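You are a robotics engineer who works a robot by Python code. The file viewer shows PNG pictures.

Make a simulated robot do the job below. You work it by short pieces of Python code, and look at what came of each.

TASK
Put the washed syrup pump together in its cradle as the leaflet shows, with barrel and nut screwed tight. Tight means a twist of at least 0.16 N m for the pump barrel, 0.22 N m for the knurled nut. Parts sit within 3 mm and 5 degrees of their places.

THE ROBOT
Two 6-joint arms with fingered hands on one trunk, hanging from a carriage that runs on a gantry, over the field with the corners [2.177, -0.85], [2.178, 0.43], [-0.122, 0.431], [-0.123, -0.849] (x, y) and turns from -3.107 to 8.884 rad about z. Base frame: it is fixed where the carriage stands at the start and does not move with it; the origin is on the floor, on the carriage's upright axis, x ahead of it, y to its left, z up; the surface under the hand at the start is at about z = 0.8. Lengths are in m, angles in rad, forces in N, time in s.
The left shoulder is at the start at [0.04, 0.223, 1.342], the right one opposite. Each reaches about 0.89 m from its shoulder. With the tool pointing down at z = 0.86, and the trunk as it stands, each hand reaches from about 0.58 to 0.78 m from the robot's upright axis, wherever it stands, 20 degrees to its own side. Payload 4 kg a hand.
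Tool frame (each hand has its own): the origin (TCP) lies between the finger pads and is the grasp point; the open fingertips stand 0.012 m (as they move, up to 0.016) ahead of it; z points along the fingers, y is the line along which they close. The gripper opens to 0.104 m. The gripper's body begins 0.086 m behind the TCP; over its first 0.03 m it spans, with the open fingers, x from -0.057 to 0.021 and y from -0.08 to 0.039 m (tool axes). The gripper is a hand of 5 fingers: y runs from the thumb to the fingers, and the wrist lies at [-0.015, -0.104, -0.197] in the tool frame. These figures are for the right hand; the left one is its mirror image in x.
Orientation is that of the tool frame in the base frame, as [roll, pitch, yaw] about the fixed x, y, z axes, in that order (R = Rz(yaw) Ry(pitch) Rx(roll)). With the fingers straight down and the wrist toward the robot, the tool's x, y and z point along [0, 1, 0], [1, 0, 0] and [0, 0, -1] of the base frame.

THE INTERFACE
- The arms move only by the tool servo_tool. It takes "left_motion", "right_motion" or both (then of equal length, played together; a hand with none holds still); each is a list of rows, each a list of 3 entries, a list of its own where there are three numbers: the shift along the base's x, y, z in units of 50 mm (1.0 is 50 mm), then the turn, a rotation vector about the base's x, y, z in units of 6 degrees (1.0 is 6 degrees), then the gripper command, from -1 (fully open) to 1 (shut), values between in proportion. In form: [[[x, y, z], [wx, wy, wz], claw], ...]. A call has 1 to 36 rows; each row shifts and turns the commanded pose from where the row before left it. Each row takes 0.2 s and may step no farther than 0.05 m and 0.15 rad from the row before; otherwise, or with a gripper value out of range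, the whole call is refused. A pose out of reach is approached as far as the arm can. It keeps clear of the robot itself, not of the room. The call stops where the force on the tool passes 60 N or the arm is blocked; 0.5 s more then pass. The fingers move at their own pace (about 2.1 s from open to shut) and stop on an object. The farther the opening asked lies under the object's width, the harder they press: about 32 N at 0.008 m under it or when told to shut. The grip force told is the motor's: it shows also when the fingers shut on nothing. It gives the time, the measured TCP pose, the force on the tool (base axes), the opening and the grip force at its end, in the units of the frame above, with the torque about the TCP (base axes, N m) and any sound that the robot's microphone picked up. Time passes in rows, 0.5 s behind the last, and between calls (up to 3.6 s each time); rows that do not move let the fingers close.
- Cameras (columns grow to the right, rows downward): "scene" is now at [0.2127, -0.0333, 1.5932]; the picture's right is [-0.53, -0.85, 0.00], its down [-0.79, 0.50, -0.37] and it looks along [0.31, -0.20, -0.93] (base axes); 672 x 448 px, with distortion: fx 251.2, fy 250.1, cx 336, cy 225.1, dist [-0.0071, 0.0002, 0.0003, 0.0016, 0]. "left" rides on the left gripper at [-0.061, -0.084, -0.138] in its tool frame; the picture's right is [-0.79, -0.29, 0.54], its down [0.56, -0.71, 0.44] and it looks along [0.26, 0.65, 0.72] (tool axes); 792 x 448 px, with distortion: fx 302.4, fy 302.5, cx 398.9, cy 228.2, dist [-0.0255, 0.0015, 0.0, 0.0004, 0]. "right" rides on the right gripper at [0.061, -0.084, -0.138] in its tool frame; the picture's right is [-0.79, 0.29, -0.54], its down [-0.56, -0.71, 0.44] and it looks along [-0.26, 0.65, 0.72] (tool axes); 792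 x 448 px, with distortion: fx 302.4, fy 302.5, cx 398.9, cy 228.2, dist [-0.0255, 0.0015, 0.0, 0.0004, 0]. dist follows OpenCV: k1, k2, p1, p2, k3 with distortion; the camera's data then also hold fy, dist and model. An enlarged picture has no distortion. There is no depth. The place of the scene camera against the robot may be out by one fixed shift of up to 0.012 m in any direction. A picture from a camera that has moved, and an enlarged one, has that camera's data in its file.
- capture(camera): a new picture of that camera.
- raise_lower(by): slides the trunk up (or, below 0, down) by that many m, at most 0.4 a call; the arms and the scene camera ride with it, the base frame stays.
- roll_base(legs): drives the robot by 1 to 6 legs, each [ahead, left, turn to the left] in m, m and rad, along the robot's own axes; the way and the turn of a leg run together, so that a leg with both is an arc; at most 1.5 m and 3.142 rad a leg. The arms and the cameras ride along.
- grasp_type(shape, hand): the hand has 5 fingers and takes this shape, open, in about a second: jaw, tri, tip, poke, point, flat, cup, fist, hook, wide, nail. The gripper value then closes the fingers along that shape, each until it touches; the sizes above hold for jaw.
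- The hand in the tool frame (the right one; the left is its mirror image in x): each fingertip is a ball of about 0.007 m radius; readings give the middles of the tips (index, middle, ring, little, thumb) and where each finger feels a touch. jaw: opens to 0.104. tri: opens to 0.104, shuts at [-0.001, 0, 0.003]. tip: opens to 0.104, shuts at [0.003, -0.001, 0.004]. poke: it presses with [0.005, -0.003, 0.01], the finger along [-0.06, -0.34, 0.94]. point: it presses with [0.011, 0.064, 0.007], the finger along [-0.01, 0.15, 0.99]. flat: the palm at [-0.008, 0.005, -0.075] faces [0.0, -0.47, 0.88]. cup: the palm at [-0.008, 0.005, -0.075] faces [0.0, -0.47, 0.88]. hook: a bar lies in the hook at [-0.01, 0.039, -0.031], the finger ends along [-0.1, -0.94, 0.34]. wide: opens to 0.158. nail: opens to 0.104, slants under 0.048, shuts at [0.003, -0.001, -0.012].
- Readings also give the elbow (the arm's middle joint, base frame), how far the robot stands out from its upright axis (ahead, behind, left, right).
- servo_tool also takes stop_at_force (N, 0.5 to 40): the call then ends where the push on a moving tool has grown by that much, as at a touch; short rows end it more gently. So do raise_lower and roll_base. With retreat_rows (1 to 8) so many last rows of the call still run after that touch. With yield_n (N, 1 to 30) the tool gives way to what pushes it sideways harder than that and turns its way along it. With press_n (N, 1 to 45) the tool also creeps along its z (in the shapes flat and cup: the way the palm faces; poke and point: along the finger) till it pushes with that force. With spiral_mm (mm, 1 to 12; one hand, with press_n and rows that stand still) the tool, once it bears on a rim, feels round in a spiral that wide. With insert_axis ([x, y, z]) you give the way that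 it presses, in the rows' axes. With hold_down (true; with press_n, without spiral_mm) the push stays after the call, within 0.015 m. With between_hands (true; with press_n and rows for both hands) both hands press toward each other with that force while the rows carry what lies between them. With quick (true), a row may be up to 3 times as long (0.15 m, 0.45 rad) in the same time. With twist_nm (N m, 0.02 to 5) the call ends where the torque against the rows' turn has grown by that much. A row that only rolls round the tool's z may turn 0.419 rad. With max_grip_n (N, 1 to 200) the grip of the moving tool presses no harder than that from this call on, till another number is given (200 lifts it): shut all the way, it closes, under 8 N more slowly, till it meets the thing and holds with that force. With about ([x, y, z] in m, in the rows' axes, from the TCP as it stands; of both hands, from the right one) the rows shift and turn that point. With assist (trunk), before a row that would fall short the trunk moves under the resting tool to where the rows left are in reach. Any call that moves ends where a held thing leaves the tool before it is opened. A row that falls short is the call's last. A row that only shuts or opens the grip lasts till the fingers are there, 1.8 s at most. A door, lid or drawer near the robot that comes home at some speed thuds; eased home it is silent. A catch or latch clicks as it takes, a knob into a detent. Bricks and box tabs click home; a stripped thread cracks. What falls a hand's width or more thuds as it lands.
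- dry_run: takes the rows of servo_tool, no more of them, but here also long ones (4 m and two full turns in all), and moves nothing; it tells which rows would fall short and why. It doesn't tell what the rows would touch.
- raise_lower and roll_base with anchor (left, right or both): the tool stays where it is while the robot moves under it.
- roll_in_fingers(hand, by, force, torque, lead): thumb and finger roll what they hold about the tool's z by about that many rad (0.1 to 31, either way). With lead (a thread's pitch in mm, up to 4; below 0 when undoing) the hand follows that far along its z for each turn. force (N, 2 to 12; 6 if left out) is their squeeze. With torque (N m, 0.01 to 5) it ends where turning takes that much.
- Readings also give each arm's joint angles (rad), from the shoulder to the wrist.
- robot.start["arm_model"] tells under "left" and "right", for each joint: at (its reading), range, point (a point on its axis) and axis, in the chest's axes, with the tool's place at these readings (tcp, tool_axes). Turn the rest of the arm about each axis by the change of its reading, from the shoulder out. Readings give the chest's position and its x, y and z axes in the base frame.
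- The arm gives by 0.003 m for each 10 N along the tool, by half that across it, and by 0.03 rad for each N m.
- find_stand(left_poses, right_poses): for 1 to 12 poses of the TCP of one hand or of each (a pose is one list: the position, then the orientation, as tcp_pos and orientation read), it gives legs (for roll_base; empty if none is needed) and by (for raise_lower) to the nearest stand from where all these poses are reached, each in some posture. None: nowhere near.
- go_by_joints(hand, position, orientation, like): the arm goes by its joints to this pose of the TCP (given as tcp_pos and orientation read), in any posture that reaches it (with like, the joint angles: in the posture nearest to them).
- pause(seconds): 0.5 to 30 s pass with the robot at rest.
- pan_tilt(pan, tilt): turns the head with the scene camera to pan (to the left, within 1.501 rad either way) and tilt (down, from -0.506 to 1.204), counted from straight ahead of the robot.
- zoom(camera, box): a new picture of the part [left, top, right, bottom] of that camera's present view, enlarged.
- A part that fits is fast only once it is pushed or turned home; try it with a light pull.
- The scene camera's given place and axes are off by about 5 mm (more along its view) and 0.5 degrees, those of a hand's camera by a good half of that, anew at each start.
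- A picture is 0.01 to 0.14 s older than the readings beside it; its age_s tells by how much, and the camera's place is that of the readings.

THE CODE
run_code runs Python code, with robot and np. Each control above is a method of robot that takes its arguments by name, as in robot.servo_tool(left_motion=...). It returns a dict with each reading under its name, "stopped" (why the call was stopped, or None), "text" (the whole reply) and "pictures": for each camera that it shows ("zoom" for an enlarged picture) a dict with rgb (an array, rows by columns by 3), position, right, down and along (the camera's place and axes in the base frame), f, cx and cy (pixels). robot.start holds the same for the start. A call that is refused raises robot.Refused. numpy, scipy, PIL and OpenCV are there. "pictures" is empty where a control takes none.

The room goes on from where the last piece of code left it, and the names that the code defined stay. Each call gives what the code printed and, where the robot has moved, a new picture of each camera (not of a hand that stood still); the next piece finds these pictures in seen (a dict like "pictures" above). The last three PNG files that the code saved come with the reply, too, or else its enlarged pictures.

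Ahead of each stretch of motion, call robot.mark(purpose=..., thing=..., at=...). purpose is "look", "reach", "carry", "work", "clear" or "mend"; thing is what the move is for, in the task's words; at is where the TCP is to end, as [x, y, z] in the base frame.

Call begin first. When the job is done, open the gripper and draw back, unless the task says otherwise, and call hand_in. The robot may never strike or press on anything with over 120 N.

Request:
begin()

```text
The code runs in /workdir/runs/start0.
clock: 0.0
left_tcp_pos: [0.6059, 0.1428, 1.2094]
left_orientation: [-3.141, -0.001, 1.572]
left_force: [0.0, 0.1, 0.2]
left_torque: [0.01, 0.03, 0.01]
left_width: 0.1036
left_finger_force: 0.1
left_shape: jaw
left_fingertips: [[-0.0111, 0.058, 0.0025], [0.0105, 0.0585, 0.0035], [0.031, 0.0592, -0.0001], [0.0547, 0.0557, -0.0186], [0.0003, -0.058, 0.0018]]
left_joint angles: [0.899, -0.377, 0.0, 1.663, -0.387, -1.909, -0.037]
left_elbow: [0.3117, 0.0943, 1.1683]
right_tcp_pos: [0.4412, -0.3329, 1.076]
right_orientation: [3.14, 0.001, 1.57]
right_force: [-0.2, 0.4, 0.0]
right_torque: [0.0, -0.04, 0.05]
right_width: 0.1038
right_finger_force: 0.0
right_shape: jaw
right_fingertips: [[0.011, 0.0578, 0.0035], [-0.0101, 0.0592, 0.0037], [-0.0309, 0.0591, -0.0002], [-0.0558, 0.0553, -0.0178], [0.0, -0.0596, 0.0025]]
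right_joint angles: [0.157, 1.063, 0.0, 2.128, -2.241, 1.398, -2.655]
right_elbow: [0.0975, -0.5219, 1.1809]
trunk travel left (down, up): [-0.675, 0.125]
robot x, y, heading: [-0.0016, 0.0006, -0.004]
stands out: [0.682, 0.094, 0.295, 0.604]
chest position: [-0.0004, 0.0012, 1.3424]
chest axes: [[1.0, 0.0, 0.0], [0.0, 1.0, 0.0], [0.0, 0.0, 1.0]]
head pan, tilt: [-0.564, 1.19]
at 0 s; pictures: scene, right, left
```

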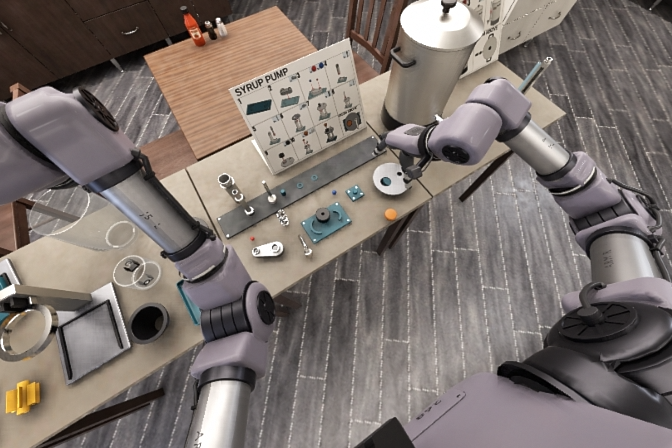

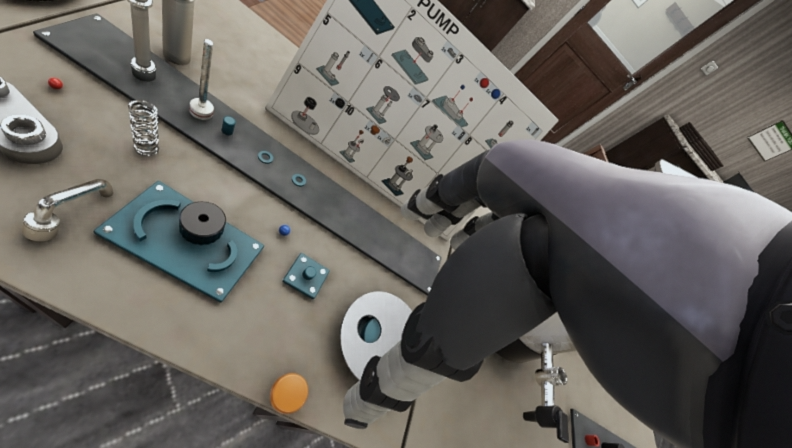

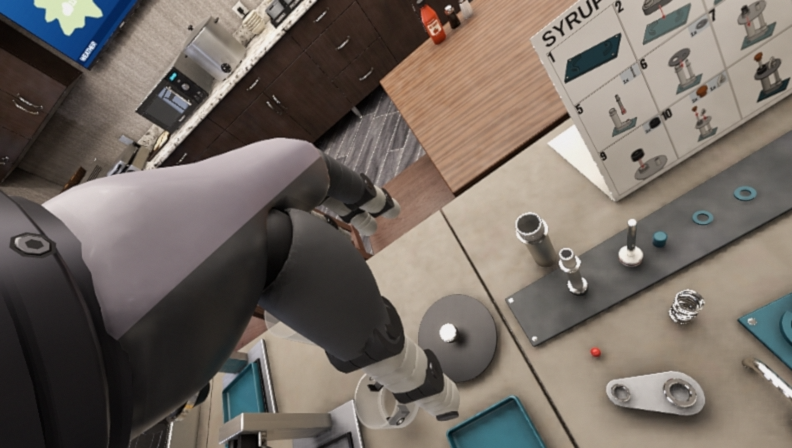

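```python
from PIL import Image
import cv2, json
def save(p,name):
    Image.fromarray(np.asarray(p['rgb']).astype(np.uint8)).save(name)
print(robot.start.keys())
z=robot.zoom(camera="scene",box=[225,35,375,180])
print(z['text'])
p=z['pictures']['zoom']; print({k:v for k,v in p.items() if k!='rgb'}, p['rgb'].shape)
save(p,'leaf.png')
z=robot.zoom(camera="scene",box=[205,130,425,275])
save(z['pictures']['zoom'],'parts.png')
z=robot.zoom(camera="right",box=[260,0,560,220])
save(z['pictures']['zoom'],'leafr.png')
```

```text
dict_keys(['stopped', 'text', 'clock', 'left_tcp_pos', 'left_orientation', 'left_force', 'left_torque', 'left_width', 'left_finger_force', 'left_shape', 'left_fingertips', 'left_joint angles', 'left_elbow', 'right_tcp_pos', 'right_orientation', 'right_force', 'right_torque', 'right_width', 'right_finger_force', 'right_shape', 'right_fingertips', 'right_joint angles', 'right_elbow', 'trunk travel left (down, up)', 'robot x, y, heading', 'stands out', 'chest position', 'chest axes', 'head pan, tilt', 'pictures', 'arm_model'])
3.04 times; it has an f, cx and cy of its own
{'position': array([ 0.2127, -0.0333,  1.5932]), 'right': array([-0.5342, -0.8454,  0.    ]), 'down': array([-0.7851,  0.4961, -0.3708]), 'along': array([ 0.3135, -0.1981, -0.9287]), 'f': 764.7, 'cx': 447.2, 'cy': 585.7, 'age_s': 0.098} (448, 672, 3)
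at 0 s; pictures: leaf.png, parts.png, leafr.png
```

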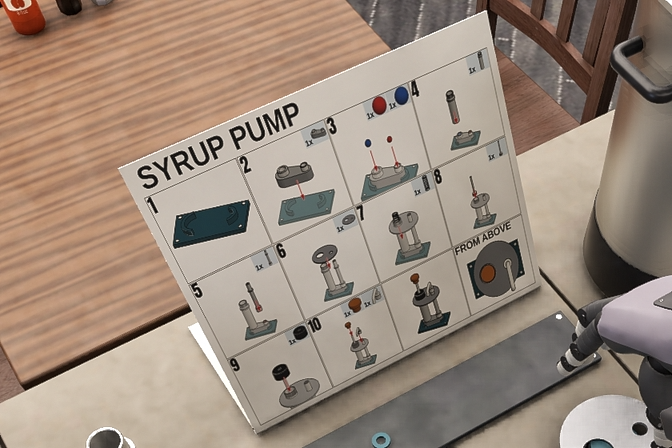

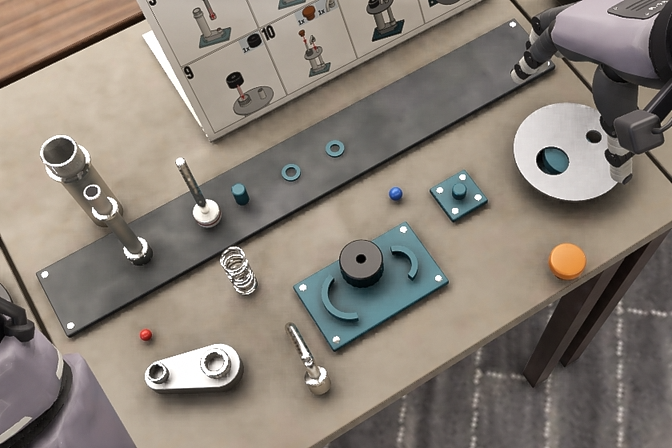

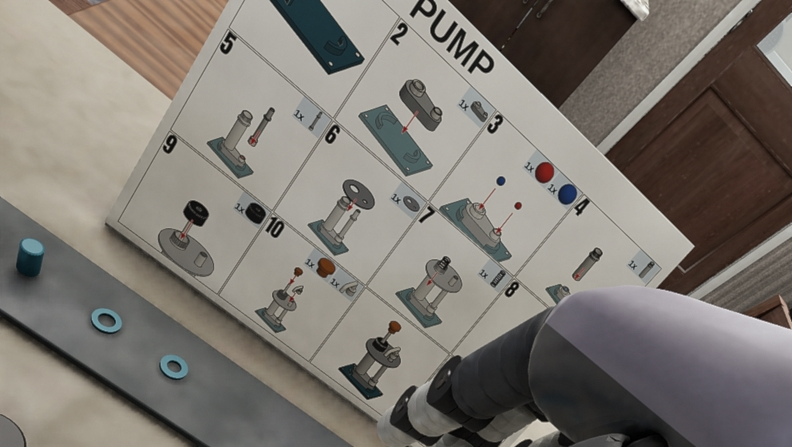

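```python
def Z(cam,box,name,up=1):
    z=robot.zoom(camera=cam,box=box)
    p=z['pictures']['zoom']
    im=Image.fromarray(np.asarray(p['rgb']).astype(np.uint8))
    if up!=1: im=im.resize((int(im.width*up),int(im.height*up)),Image.LANCZOS)
    im.save(name)
    return p
Z("scene",[235,65,310,125],'a.png',1.6)
Z("scene",[290,45,365,105],'b.png',1.6)
Z("scene",[245,110,320,170],'c.png',1.6)
```

```text
at 0 s; pictures: a.png, b.png, c.png
```

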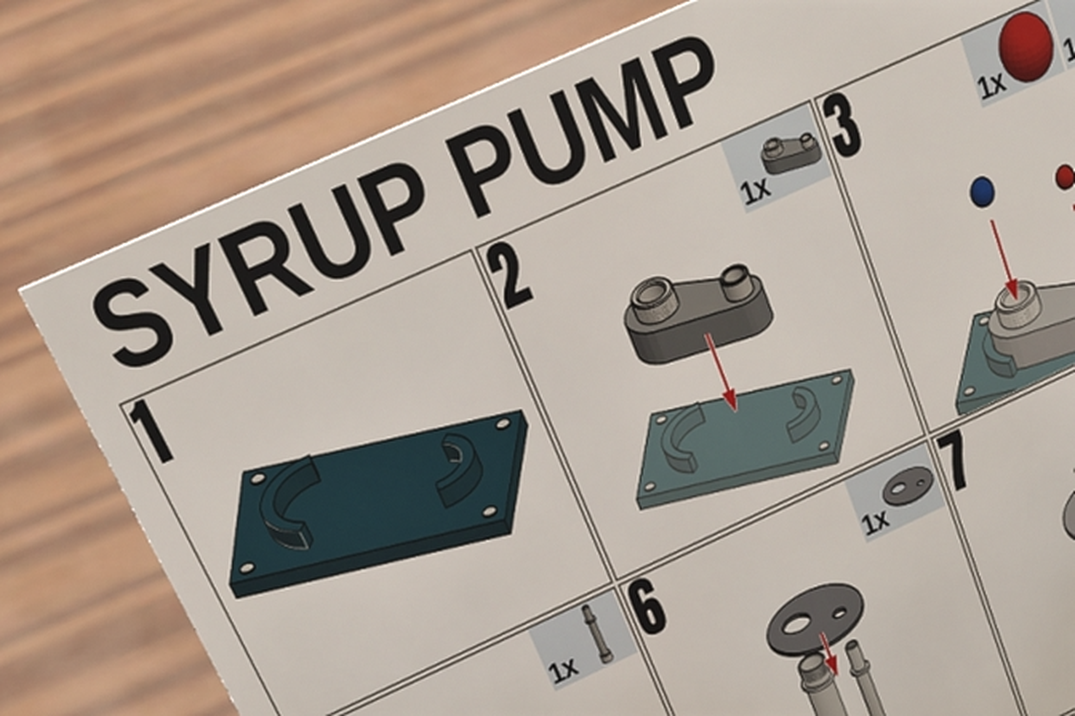

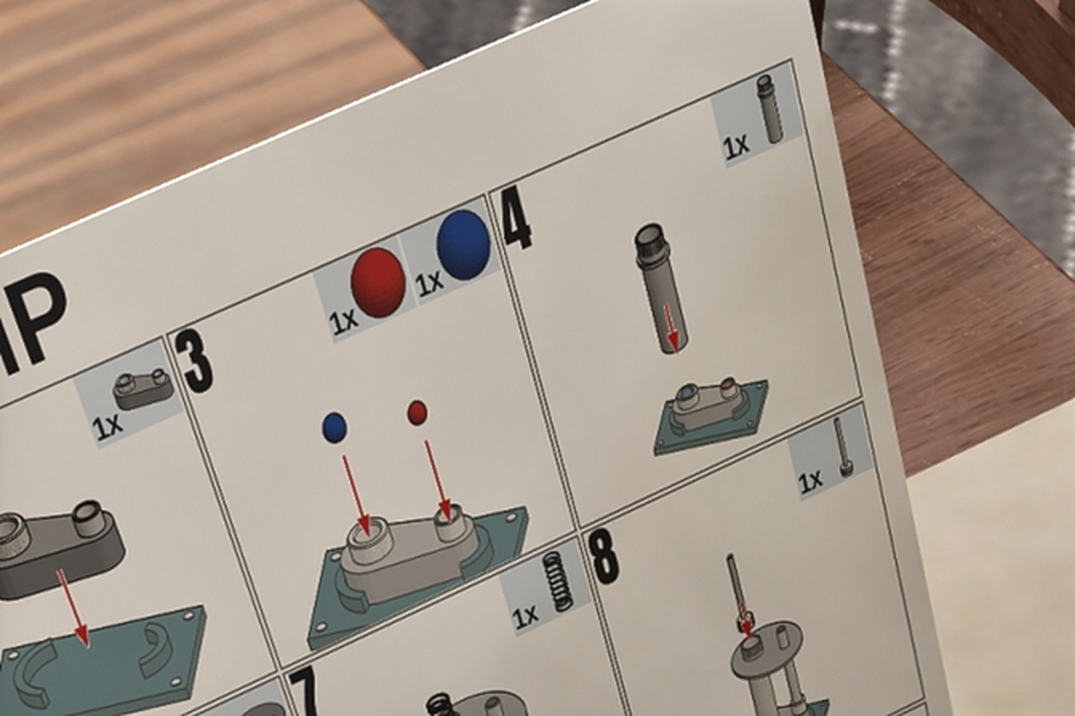

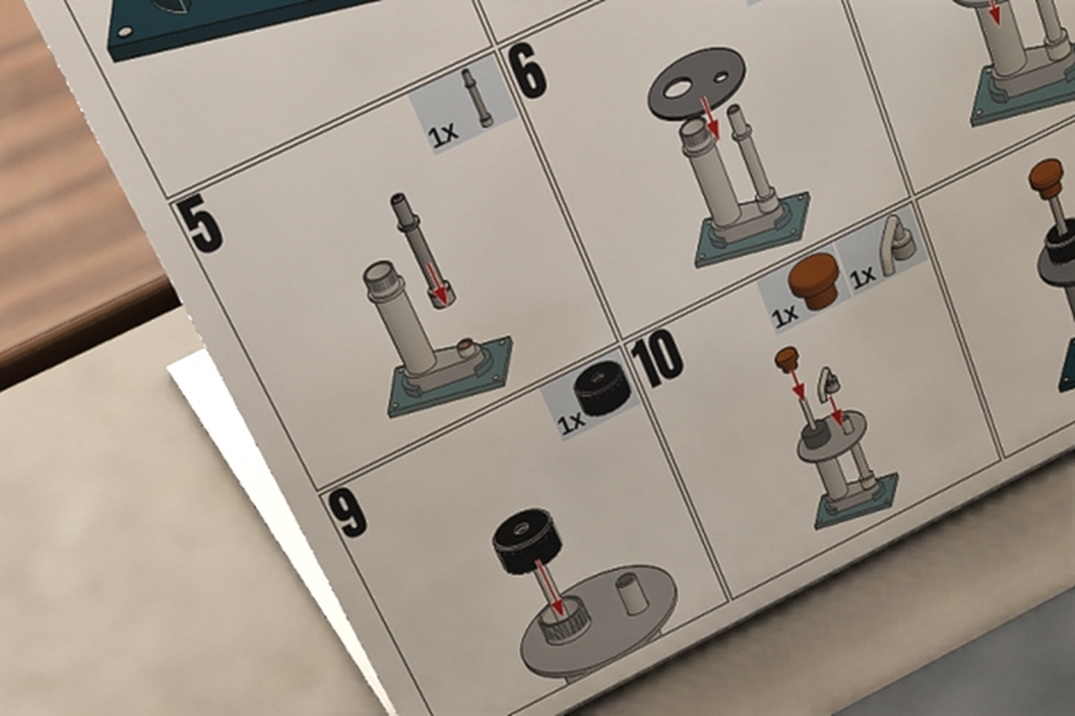

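```python
Z("scene",[295,85,370,145],'a.png',1.6)
Z("right",[380,30,512,105],'b.png',1.6)
Z("right",[400,65,532,140],'c.png',1.6)
```

```text
at 0 s; pictures: a.png, b.png, c.png
```

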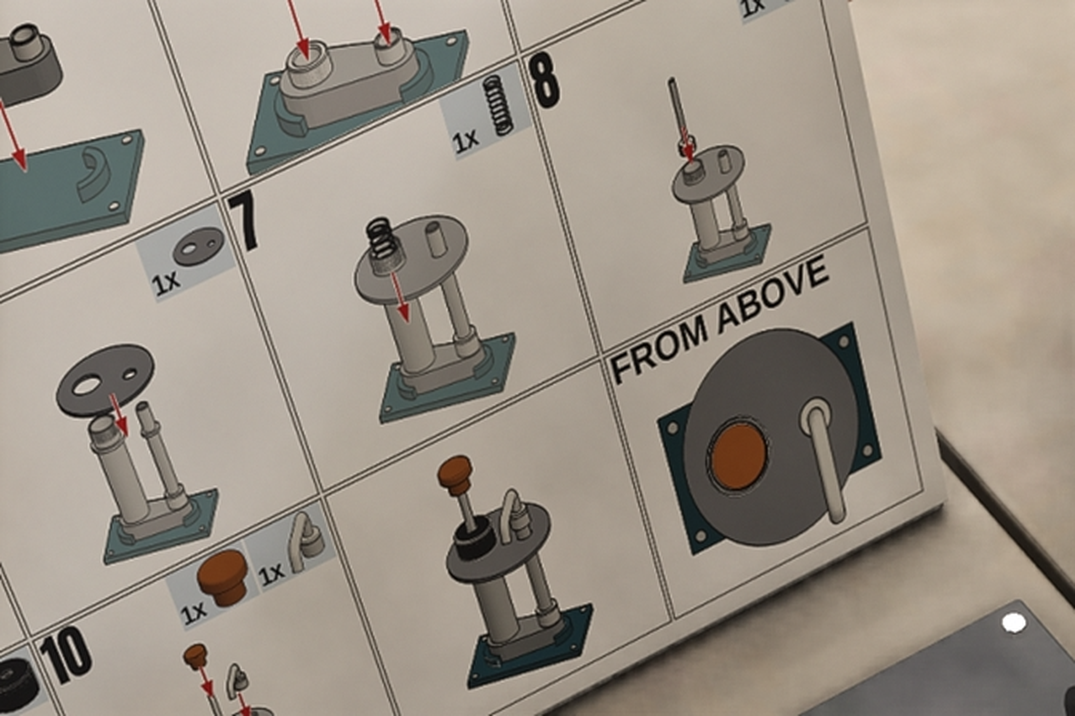

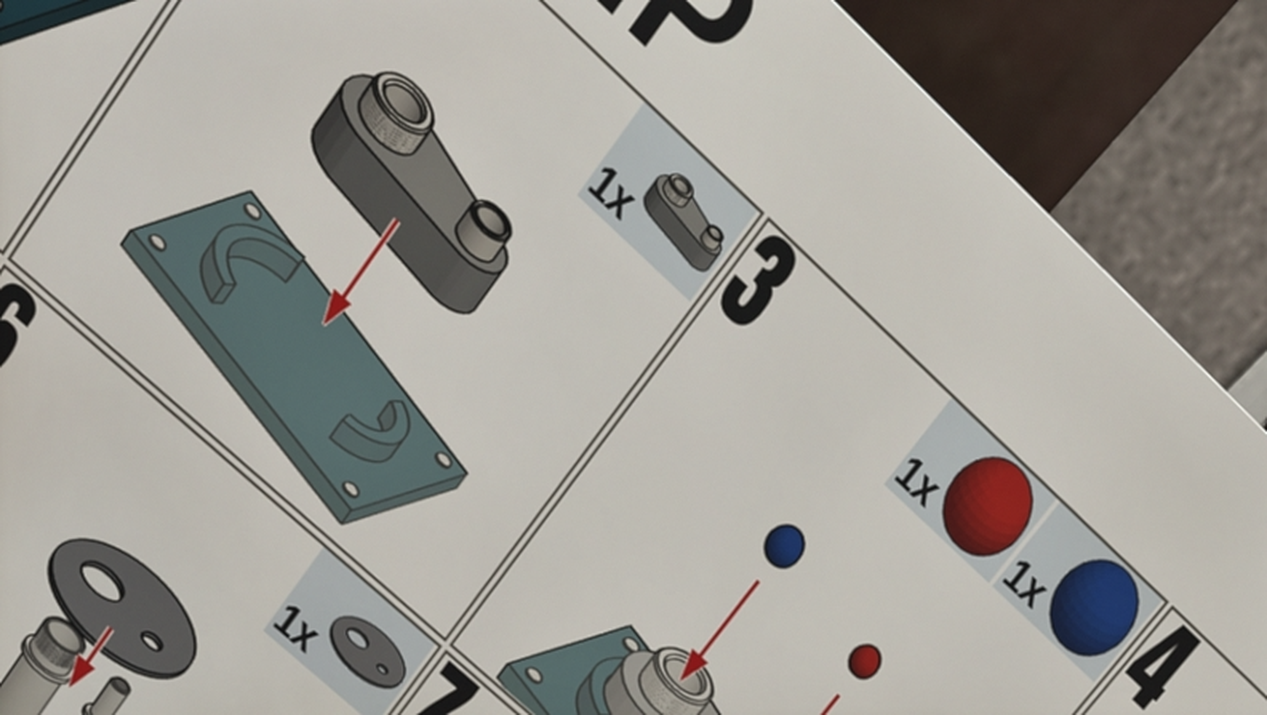

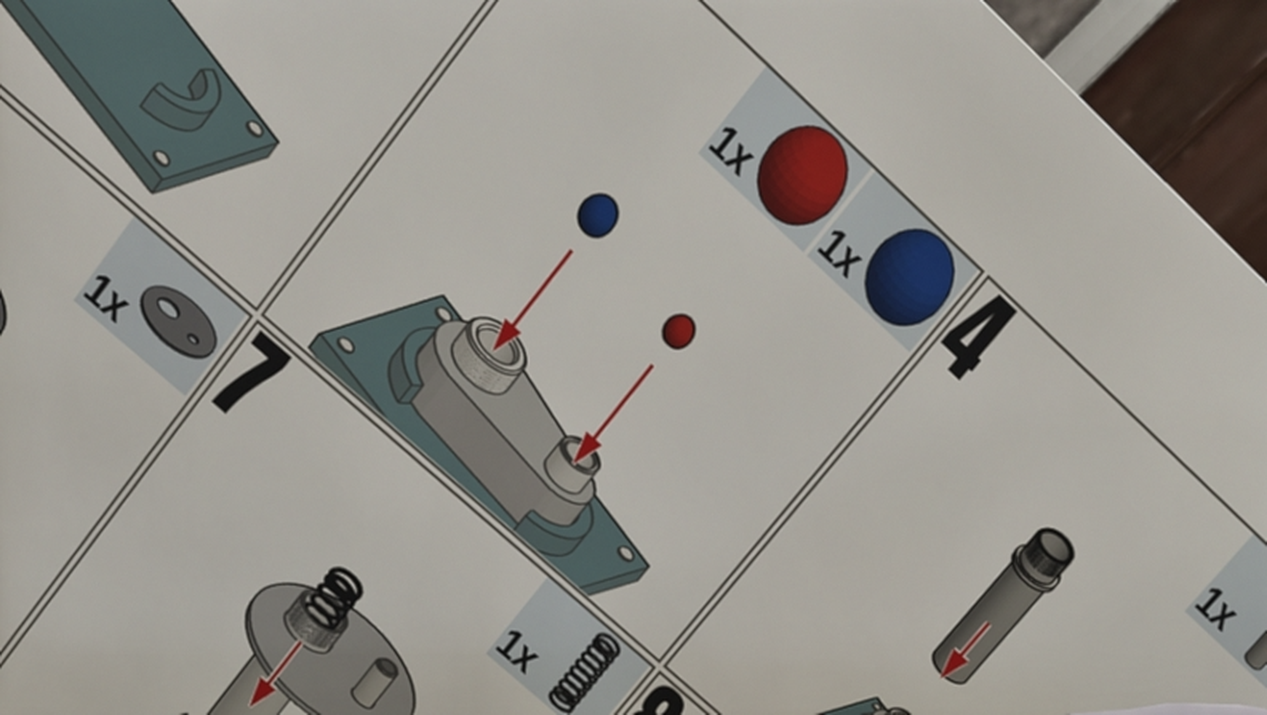

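```python
Z("scene",[290,180,365,250],'a.png',1.6)
Z("scene",[240,200,320,265],'b.png',1.6)
Z("scene",[210,165,295,225],'c.png',1.6)
```

```text
at 0 s; pictures: a.png, b.png, c.png
```

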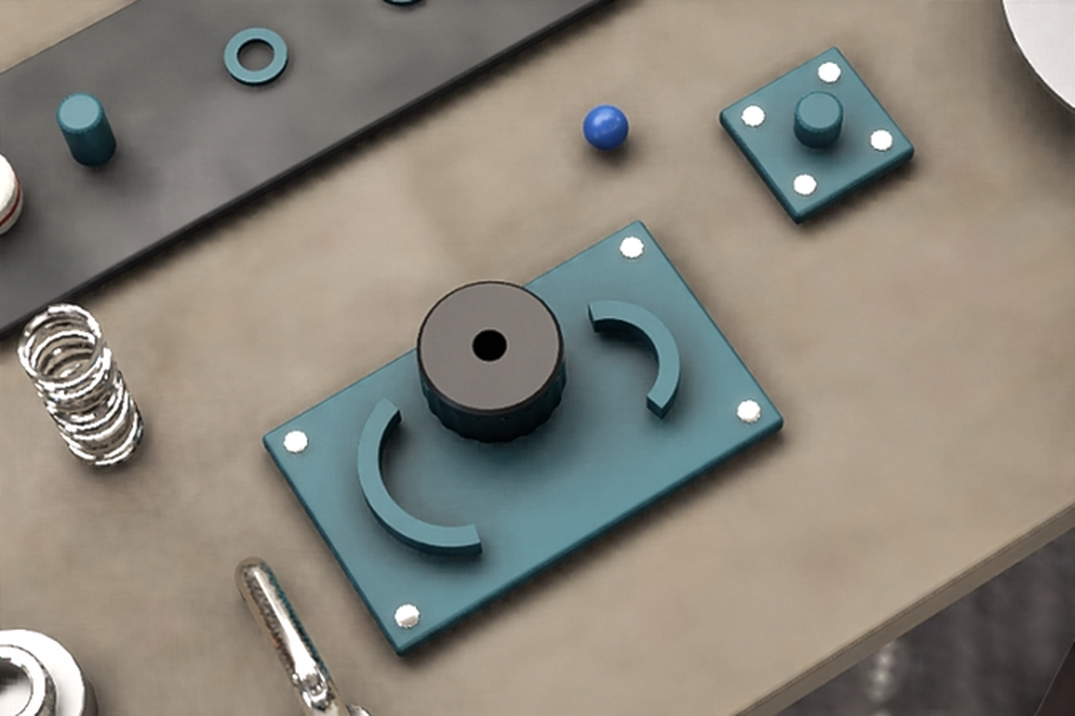

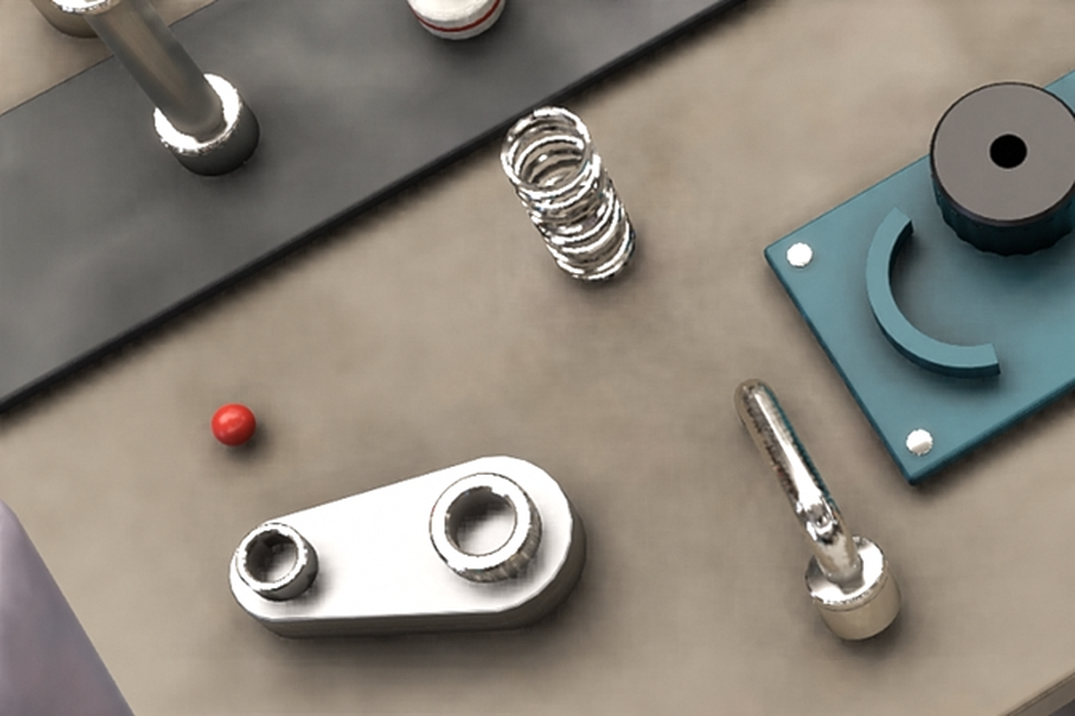

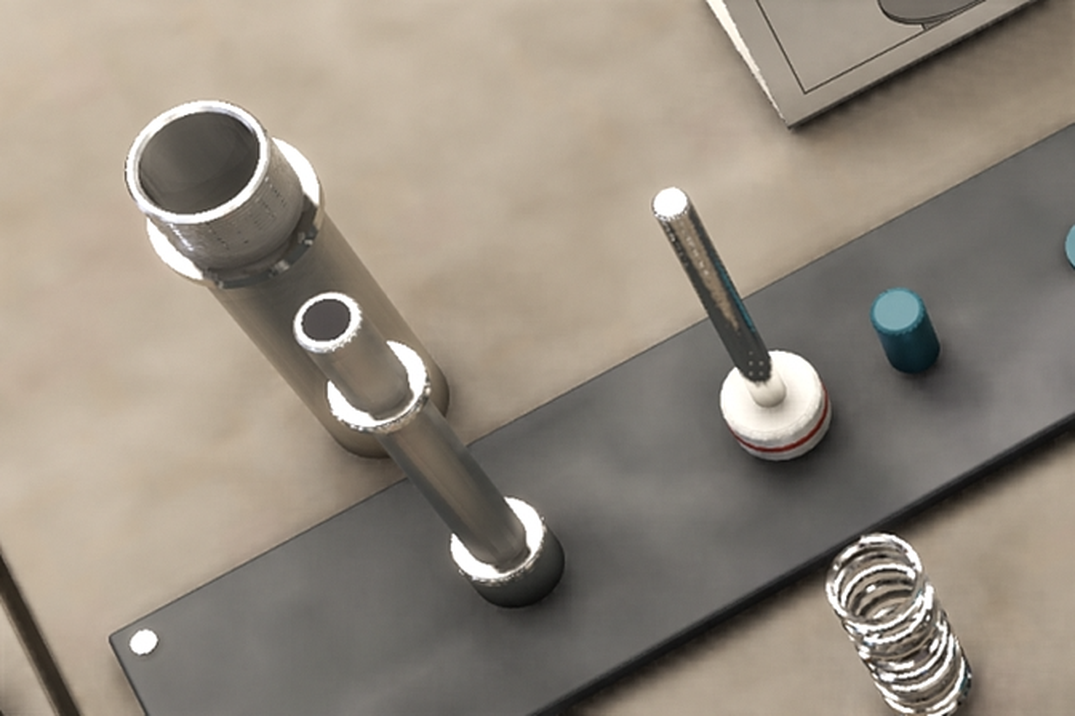

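```python
Z("right",[80,170,290,310],'a.png',1.5)
Z("right",[0,60,200,260],'b.png',1.5)
Z("right",[250,230,450,440],'c.png',1.5)
```

```text
at 0 s; pictures: a.png, b.png, c.png
```

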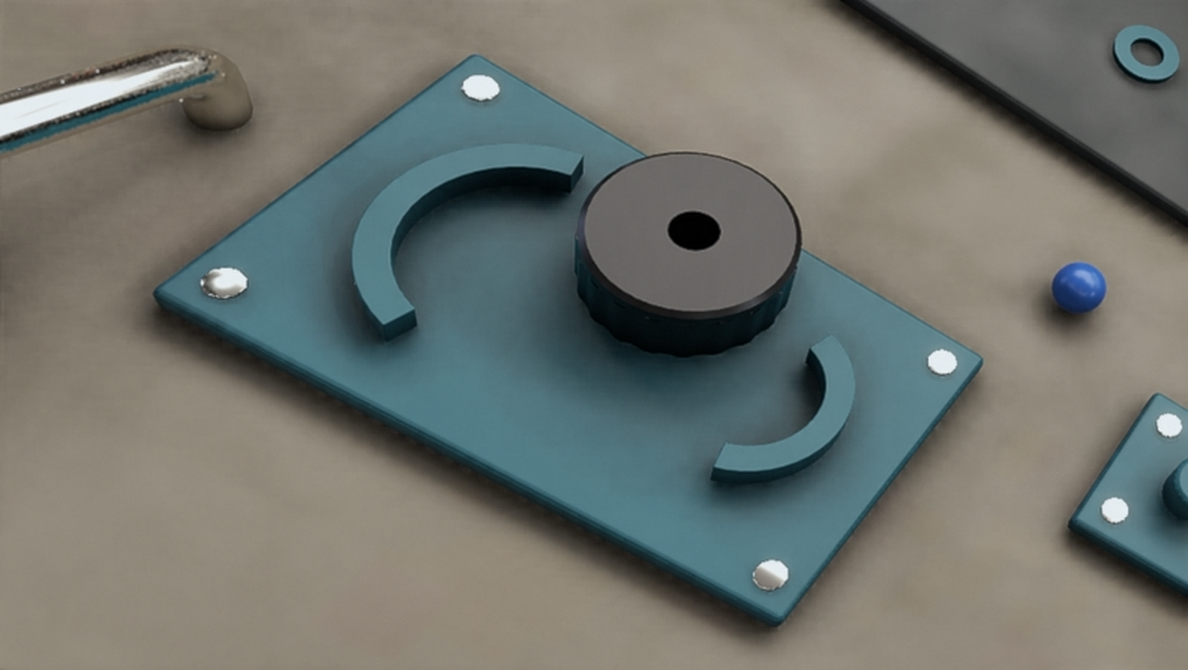

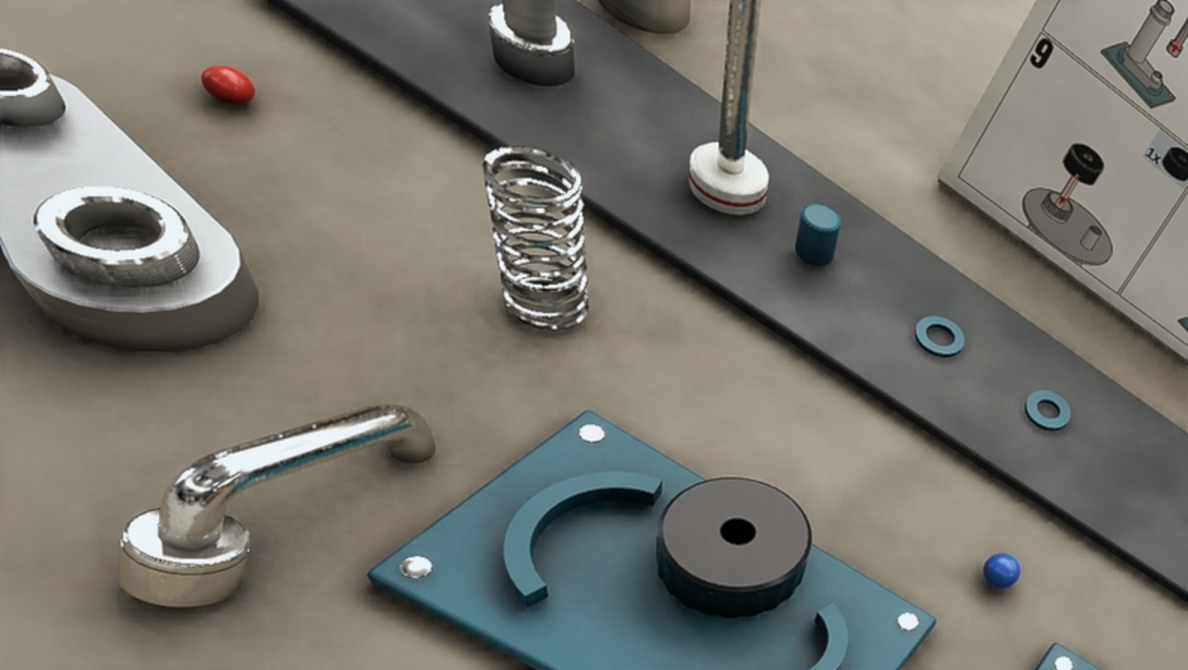

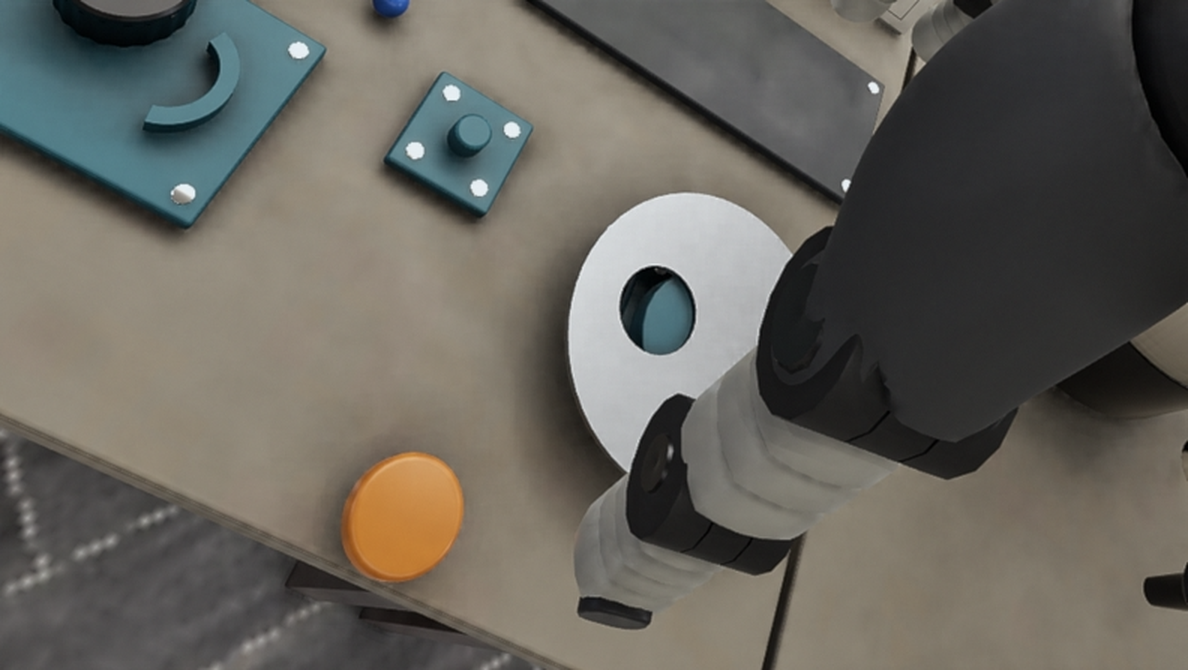

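```python
Z("left",[490,195,680,305],'a.png',1.5)
Z("left",[580,280,792,430],'b.png',1.5)
Z("right",[100,0,280,130],'c.png',1.5)
```

```text
at 0 s; pictures: a.png, b.png, c.png
```

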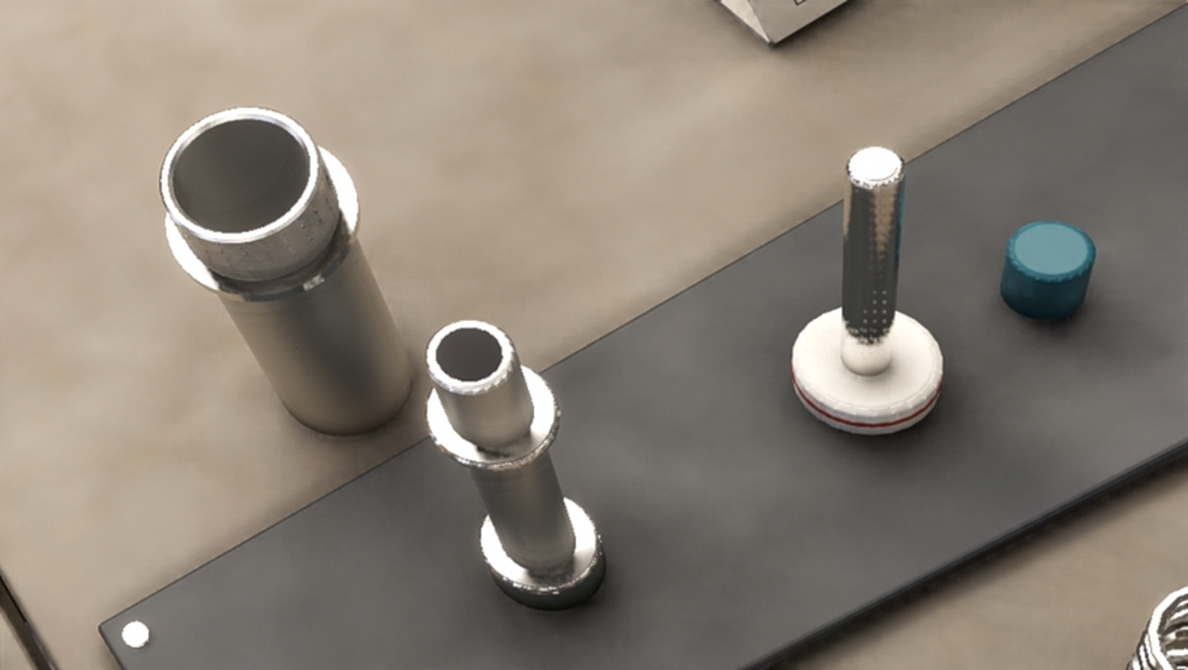

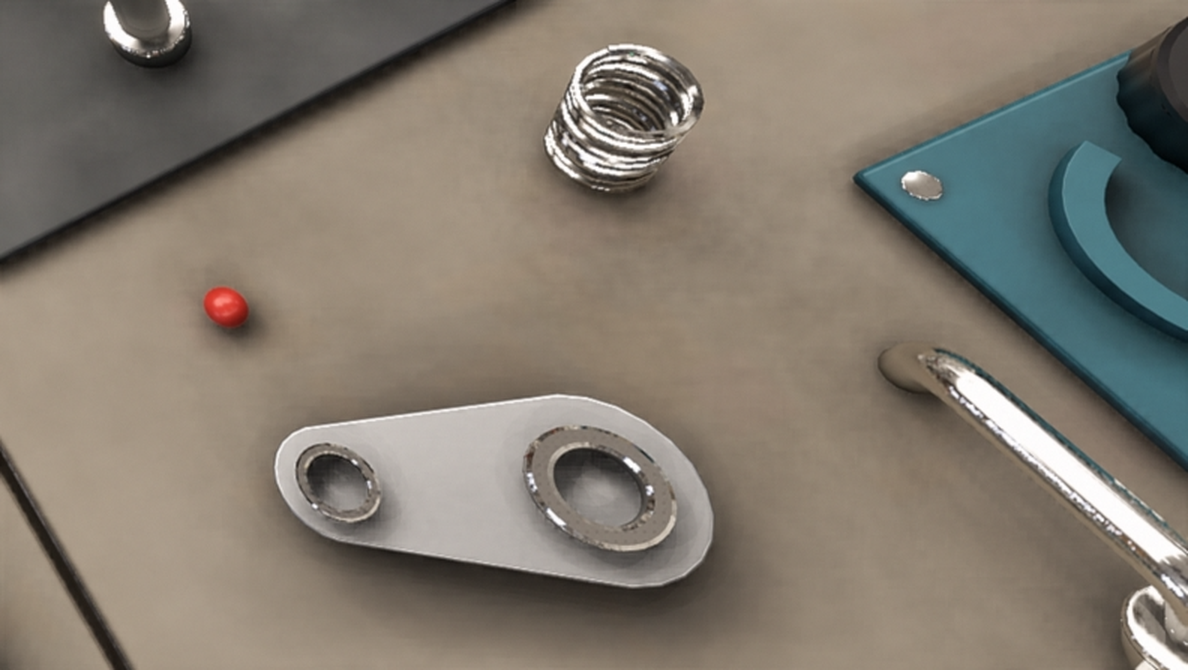

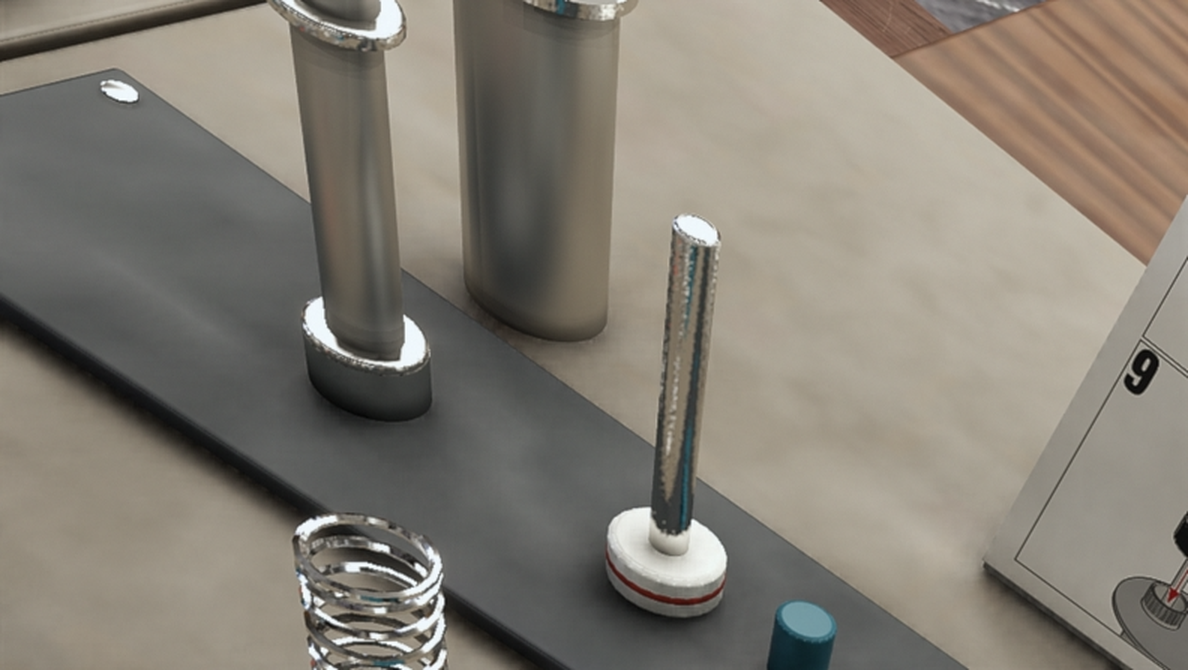

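```python
from scipy.spatial.transform import Rotation as Rot
from scipy.optimize import least_squares
np.set_printoptions(precision=4,suppress=True,linewidth=160)
S0=robot.start
for c,p in S0['pictures'].items(): print(c,{k:v for k,v in p.items() if k!='rgb'})
print(S0['arm_model'])
def camR(p): 
    M=np.array([p['right'],p['down'],p['along']],float).T
    u,s,vt=np.linalg.svd(M); return u@vt
def norm_xy(p,uv):
    uv=np.asarray(uv,float)
    if 'dist' in p and p['dist'] is not None:
        K=np.array([[p['f'],0,p['cx']],[0,p.get('fy',p['f']),p['cy']],[0,0,1.]])
        return cv2.undistortPointsIter(uv.reshape(-1,1,2),K,np.array(p['dist'],float),None,None,(3,50,1e-9)).reshape(uv.shape)
    return (uv-[p['cx'],p['cy']])/[p['f'],p.get('fy',p['f'])]
def ray(p,uv):
    n=norm_xy(p,uv); d=camR(p)@np.array([n[0],n[1],1.]); return np.array(p['position'],float),d/np.linalg.norm(d)
def proj(p,X):
    X=np.asarray(X,float); Y=(X.reshape(-1,3)-p['position'])@camR(p)
    if 'dist' in p and p['dist'] is not None:
        K=np.array([[p['f'],0,p['cx']],[0,p.get('fy',p['f']),p['cy']],[0,0,1.]])
        o=cv2.projectPoints(Y,np.zeros(3),np.zeros(3),K,np.array(p['dist'],float))[0].reshape(-1,2)
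    else: o=Y[:,:2]/Y[:,2:]*[p['f'],p.get('fy',p['f'])]+[p['cx'],p['cy']]
    return o.reshape(X.shape[:-1]+(2,))
def onz(p,uv,z):
    o,d=ray(p,uv); return o+d*(z-o[2])/d[2]
def tri(rays):
    A=np.zeros((3,3));b=np.zeros(3)
    for o,d in rays:
        P=np.eye(3)-np.outer(d,d);A+=P;b+=P@o
    X=np.linalg.solve(A,b)
    return X,[round(float(np.linalg.norm(np.cross(X-o,d)))*1000,2) for o,d in rays]
P0=S0['pictures']
pts={'red':dict(scene=(252.5,238.5),right=(55.5,83),left=(595.5,352)),
 'blue':dict(scene=(334,192.5),right=(284.5,230)),
 'cs1':dict(scene=(304,223.5),right=(158,187.5),left=(751,321.5)),
 'strip1':dict(scene=(220,219),right=(46,33),left=(510.5,300)),
 'ring1':dict(scene=(300,185.5),right=(265.5,157),left=(702.5,217)),
 'ring2':dict(scene=(314.5,178),right=(299,179.5),left=(744.5,193))}
for k,v in pts.items():
    print(k,*tri([ray(P0[c],uv) for c,uv in v.items()]))
```

```text
scene {'position': array([ 0.2127, -0.0333,  1.5932]), 'right': array([-0.5342, -0.8454,  0.    ]), 'down': array([-0.7851,  0.4961, -0.3708]), 'along': array([ 0.3135, -0.1981, -0.9287]), 'f': 251.2, 'cx': 336.0, 'cy': 225.1, 'fy': 250.1, 'dist': array([-0.0071,  0.0002,  0.0003,  0.0016,  0.    ]), 'model': 'radial', 'age_s': 0.098}
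right {'position': array([ 0.3577, -0.2718,  1.2128]), 'right': array([ 0.2888, -0.7885,  0.543 ]), 'down': array([-0.7065, -0.5583, -0.4349]), 'along': array([ 0.6461, -0.2579, -0.7183]), 'f': 302.4, 'cx': 398.9, 'cy': 228.2, 'fy': 302.5, 'dist': array([-0.0255,  0.0015,  0.    ,  0.0004,  0.    ]), 'model': 'radial', 'age_s': 0.087}
left {'position': array([0.5218, 0.0809, 1.3472]), 'right': array([-0.2897, -0.7893, -0.5413]), 'down': array([-0.705 ,  0.5585, -0.437 ]), 'along': array([ 0.6473,  0.2551, -0.7183]), 'f': 302.4, 'cx': 398.9, 'cy': 228.2, 'fy': 302.5, 'dist': array([-0.0255,  0.0015,  0.    ,  0.0004,  0.    ]), 'model': 'radial', 'age_s': 0.079}
{'left': {'at': [0.89902, -0.37734, 0.0, 1.66365, -0.38781, -1.91026, -0.0363], 'range': [[-1.15192, 2.96706], [-0.40143, 2.56563], [0.0, 0.0], [0.03491, 2.51327], [-2.86234, 2.86234], [-2.00713, 2.00713], [-3.00197, 3.00197]], 'point': [[0.04, 0.1524, 0.0], [0.04, 0.223, 0.0], [0.1151, 0.185, -0.0597], [0.3092, 0.0962, -0.1754], [0.3875, 0.0885, -0.1083], [0.5017, 0.1582, 0.0653], [0.5348, 0.1582, 0.0213]], 'axis': [[0.0, -1.0, 0.0], [0.6224, 0.0, 0.7827], [0.0, 0.0, 0.0], [-0.2883, -0.9297, 0.2293], [-0.5522, -0.0342, -0.833], [0.0289, -0.9993, 0.0218], [-0.6018, 0.0001, 0.7986]], 'slides': [False, False, False, False, False, False, False], 'tcp': [0.6061, 0.1432, -0.132], 'tool_axes': [[0.0001, 1.0, 0.0], [1.0, -0.0001, 0.0], [0.0, 0.0, -1.0]]}, 'right': {'at': [0.15708, 1.06308, 0.0, 2.12738, -2.2417, 1.39818, -2.65377], 'range': [[-1.15192, 2.96706], [-0.40143, 2.56563], [0.0, 0.0], [0.03491, 2.51327], [-2.86234, 2.86234], [-2.00713, 2.00713], [-3.00197, 3.00197]], 'point': [[0.04, -0.1523, 0.0], [0.04, -0.223, 0.0], [0.0479, -0.3132, -0.0496], [0.0961, -0.5237, -0.1605], [0.1927, -0.5005, -0.1321], [0.337, -0.3483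, -0.0686], [0.3701, -0.3483, -0.1125]], 'axis': [[0.0, -1.0, 0.0], [-0.9877, 0.0, -0.1564], [0.0, 0.0, 0.0], [-0.1367, -0.4861, 0.8631], [0.7984, 0.4617, 0.3865], [-0.3743, 0.8834, -0.282], [0.6018, 0.0, -0.7986]], 'slides': [False, False, False, False, False, False, False], 'tcp': [0.4414, -0.3333, -0.2658], 'tool_axes': [[0.0, 1.0, 0.0], [1.0, 0.0, 0.0], [0.0, 0.0, -1.0]]}}
red [0.5895 0.0633 0.8069] [6.34, 2.68, 4.14]
blue [ 0.5781 -0.2559  0.8282] [0.31, 0.31]
cs1 [ 0.5445 -0.1069  0.8073] [6.78, 3.74, 4.08]
strip1 [0.6892 0.1308 0.8115] [18.02, 41.54, 25.61]
ring1 [ 0.6803 -0.1688  0.8082] [5.69, 3.02, 3.26]
ring2 [ 0.681  -0.229   0.8073] [6.21, 3.44, 3.19]
at 0 s; pictures: none, as the robot has not moved
```

```python
import scipy.ndimage as ndi
SZ={'scene':(672,448),'left':(792,448),'right':(792,448)}
def zoom_at(cam,uv,k=6):
    W,H=SZ[cam]; w,h=W/k,H/k
    l=min(max(uv[0]-w/2,0),W-w); t=min(max(uv[1]-h/2,0),H-h)
    return robot.zoom(camera=cam,box=[float(l),float(t),float(l+w),float(t+h)])['pictures']['zoom']
def conv(pf,uv,pt):
    o,d=ray(pf,uv); return proj(pt,o+d)
def blob(pz,uv,kind,rad):
    im=np.asarray(pz['rgb']).astype(float)
    yy,xx=np.mgrid[:im.shape[0],:im.shape[1]]
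    win=(xx-uv[0])**2+(yy-uv[1])**2<rad**2
    R_,G_,B_=im[...,0],im[...,1],im[...,2]
    if kind=='screw':  # on teal
        m=(R_>0.80*B_)&(R_>70)
    elif kind=='wscrew':
        m=im.min(2)>175
    elif kind=='red': m=(R_>1.7*G_)&(R_>60)
    elif kind=='blue': m=(B_>1.35*R_)&(B_>1.2*G_)
    elif kind=='teal': m=(B_>1.25*R_)&(G_>1.2*R_)
    m=ndi.binary_fill_holes(ndi.binary_closing(m&win,iterations=2))
    lab,n=ndi.label(m)
    if n==0: return None,None
    best=None
    for i in range(1,n+1):
        mm=lab==i
        if mm.sum()<25: continue
        c=np.array(ndi.center_of_mass(mm))[::-1]; d=np.linalg.norm(c-uv)
        if best is None or d<best[0]: best=(d,c,mm)
    if best is None: return None,None
    return best[1],best[2]
def tile(ims,name,cols=6):
    h=max(i.shape[0] for i in ims); w=max(i.shape[1] for i in ims)
    rows=(len(ims)+cols-1)//cols
    T=np.zeros((rows*h,min(cols,len(ims))*w,3),np.uint8)
    for k,i in enumerate(ims): T[k//cols*h:k//cols*h+i.shape[0],k%cols*w:k%cols*w+i.shape[1]]=i
    Image.fromarray(T).save(name)
def crop(pz,c,mask=None,label='',r=50,up=1.6):
    im=np.asarray(pz['rgb']).astype(np.uint8).copy()
    if mask is not None:
        e=mask&~ndi.binary_erosion(mask); im[e]=(255,0,255)
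    im=cv2.getRectSubPix(im,(2*r,2*r),(float(c[0]),float(c[1])))
    im=cv2.resize(im,None,fx=up,fy=up,interpolation=cv2.INTER_CUBIC)
    cv2.putText(im,label,(2,12),0,0.45,(0,255,0),1)
    return im
feat={'red':('red',dict(scene=(252.5,238.5),right=(55.5,83),left=(595.5,352))),
 'blue':('blue',dict(scene=(334,192.5),right=(284.5,230))),
 'c_fl':('screw',dict(scene=(304,223.5),right=(159,187.5),left=(751,321.5))),
 'c_fr':('screw',dict(scene=(337,204.5),right=(255,245))),
 'c_nl':('screw',dict(scene=(315,241),right=(108,229))),
 'c_nr':('screw',dict(scene=(348.5,221),right=(220,291))),
 's_fl':('wscrew',dict(scene=(220,219),right=(46,33),left=(510.5,300))),
 's_nl':('wscrew',dict(scene=(228,236),left=(534,339))),
 'p_fl':('screw',dict(scene=(349,191.5),right=(305.5,258))),
 'p_fr':('screw',dict(scene=(356.5,187.5),right=(323,270))),
 'p_nl':('screw',dict(scene=(354,198.5),right=(295,277))),
 'p_nr':('screw',dict(scene=(361.5,194),right=(313.5,289))),
 's_fr':('wscrew',dict(scene=(372.5,138),right=(437,257))),
 'ring1':('teal',dict(scene=(300,185.5),right=(265.5,157),left=(702.5,217))),
 'ring2':('teal',dict(scene=(314.5,178),right=(299,179.5),left=(744.5,193)))}
OBS=[];ims=[]
for k,(kind,v) in feat.items():
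    rs=[]
    for c,uv in v.items():
        pz=zoom_at(c,uv); u=conv(P0[c],uv,pz)
        cc,m=blob(pz,u,kind,80 if kind in('teal','red','blue') else 32)
        if cc is None: print('miss',k,c); ims.append(crop(pz,u,None,k+c)); continue
        ims.append(crop(pz,cc,m,k+' '+c))
        OBS.append(dict(name=k,cam=c,shot=0,pos=np.array(pz['position']),R=camR(pz),n=norm_xy(pz,cc),area=m.sum()/pz['f']**2))
        rs.append(ray(pz,cc))
    if len(rs)>1: print(k,*tri(rs))
tile(ims,'a.png',7)
```

```text
red [0.5894 0.0637 0.807 ] [5.68, 2.41, 3.72]
blue [ 0.5773 -0.2561  0.8298] [0.04, 0.04]
c_fl [ 0.5451 -0.1076  0.8077] [5.65, 3.03, 3.35]
c_fr [ 0.5345 -0.2392  0.8305] [0.75, 0.75]
c_nl [ 0.4669 -0.1112  0.8238] [1.8, 1.8]
c_nr [ 0.4654 -0.2394  0.8301] [1.54, 1.54]
s_fl [0.6896 0.1314 0.8115] [18.53, 41.66, 24.53]
s_nl [0.6527 0.1313 0.7801] [2.48, 2.48]
p_fl [ 0.552  -0.299   0.8346] [0.06, 0.06]
p_fr [ 0.55   -0.3284  0.839 ] [0.21, 0.21]
p_nl [ 0.5215 -0.2991  0.8351] [0.66, 0.66]
p_nr [ 0.5199 -0.3283  0.8388] [0.28, 0.28]
s_fr [ 0.707  -0.5101  0.8213] [2.65, 2.65]
ring1 [ 0.68   -0.1684  0.808 ] [5.24, 2.69, 2.94]
ring2 [ 0.6807 -0.2289  0.8072] [5.15, 2.85, 2.63]
at 0 s; pictures: a.png
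```

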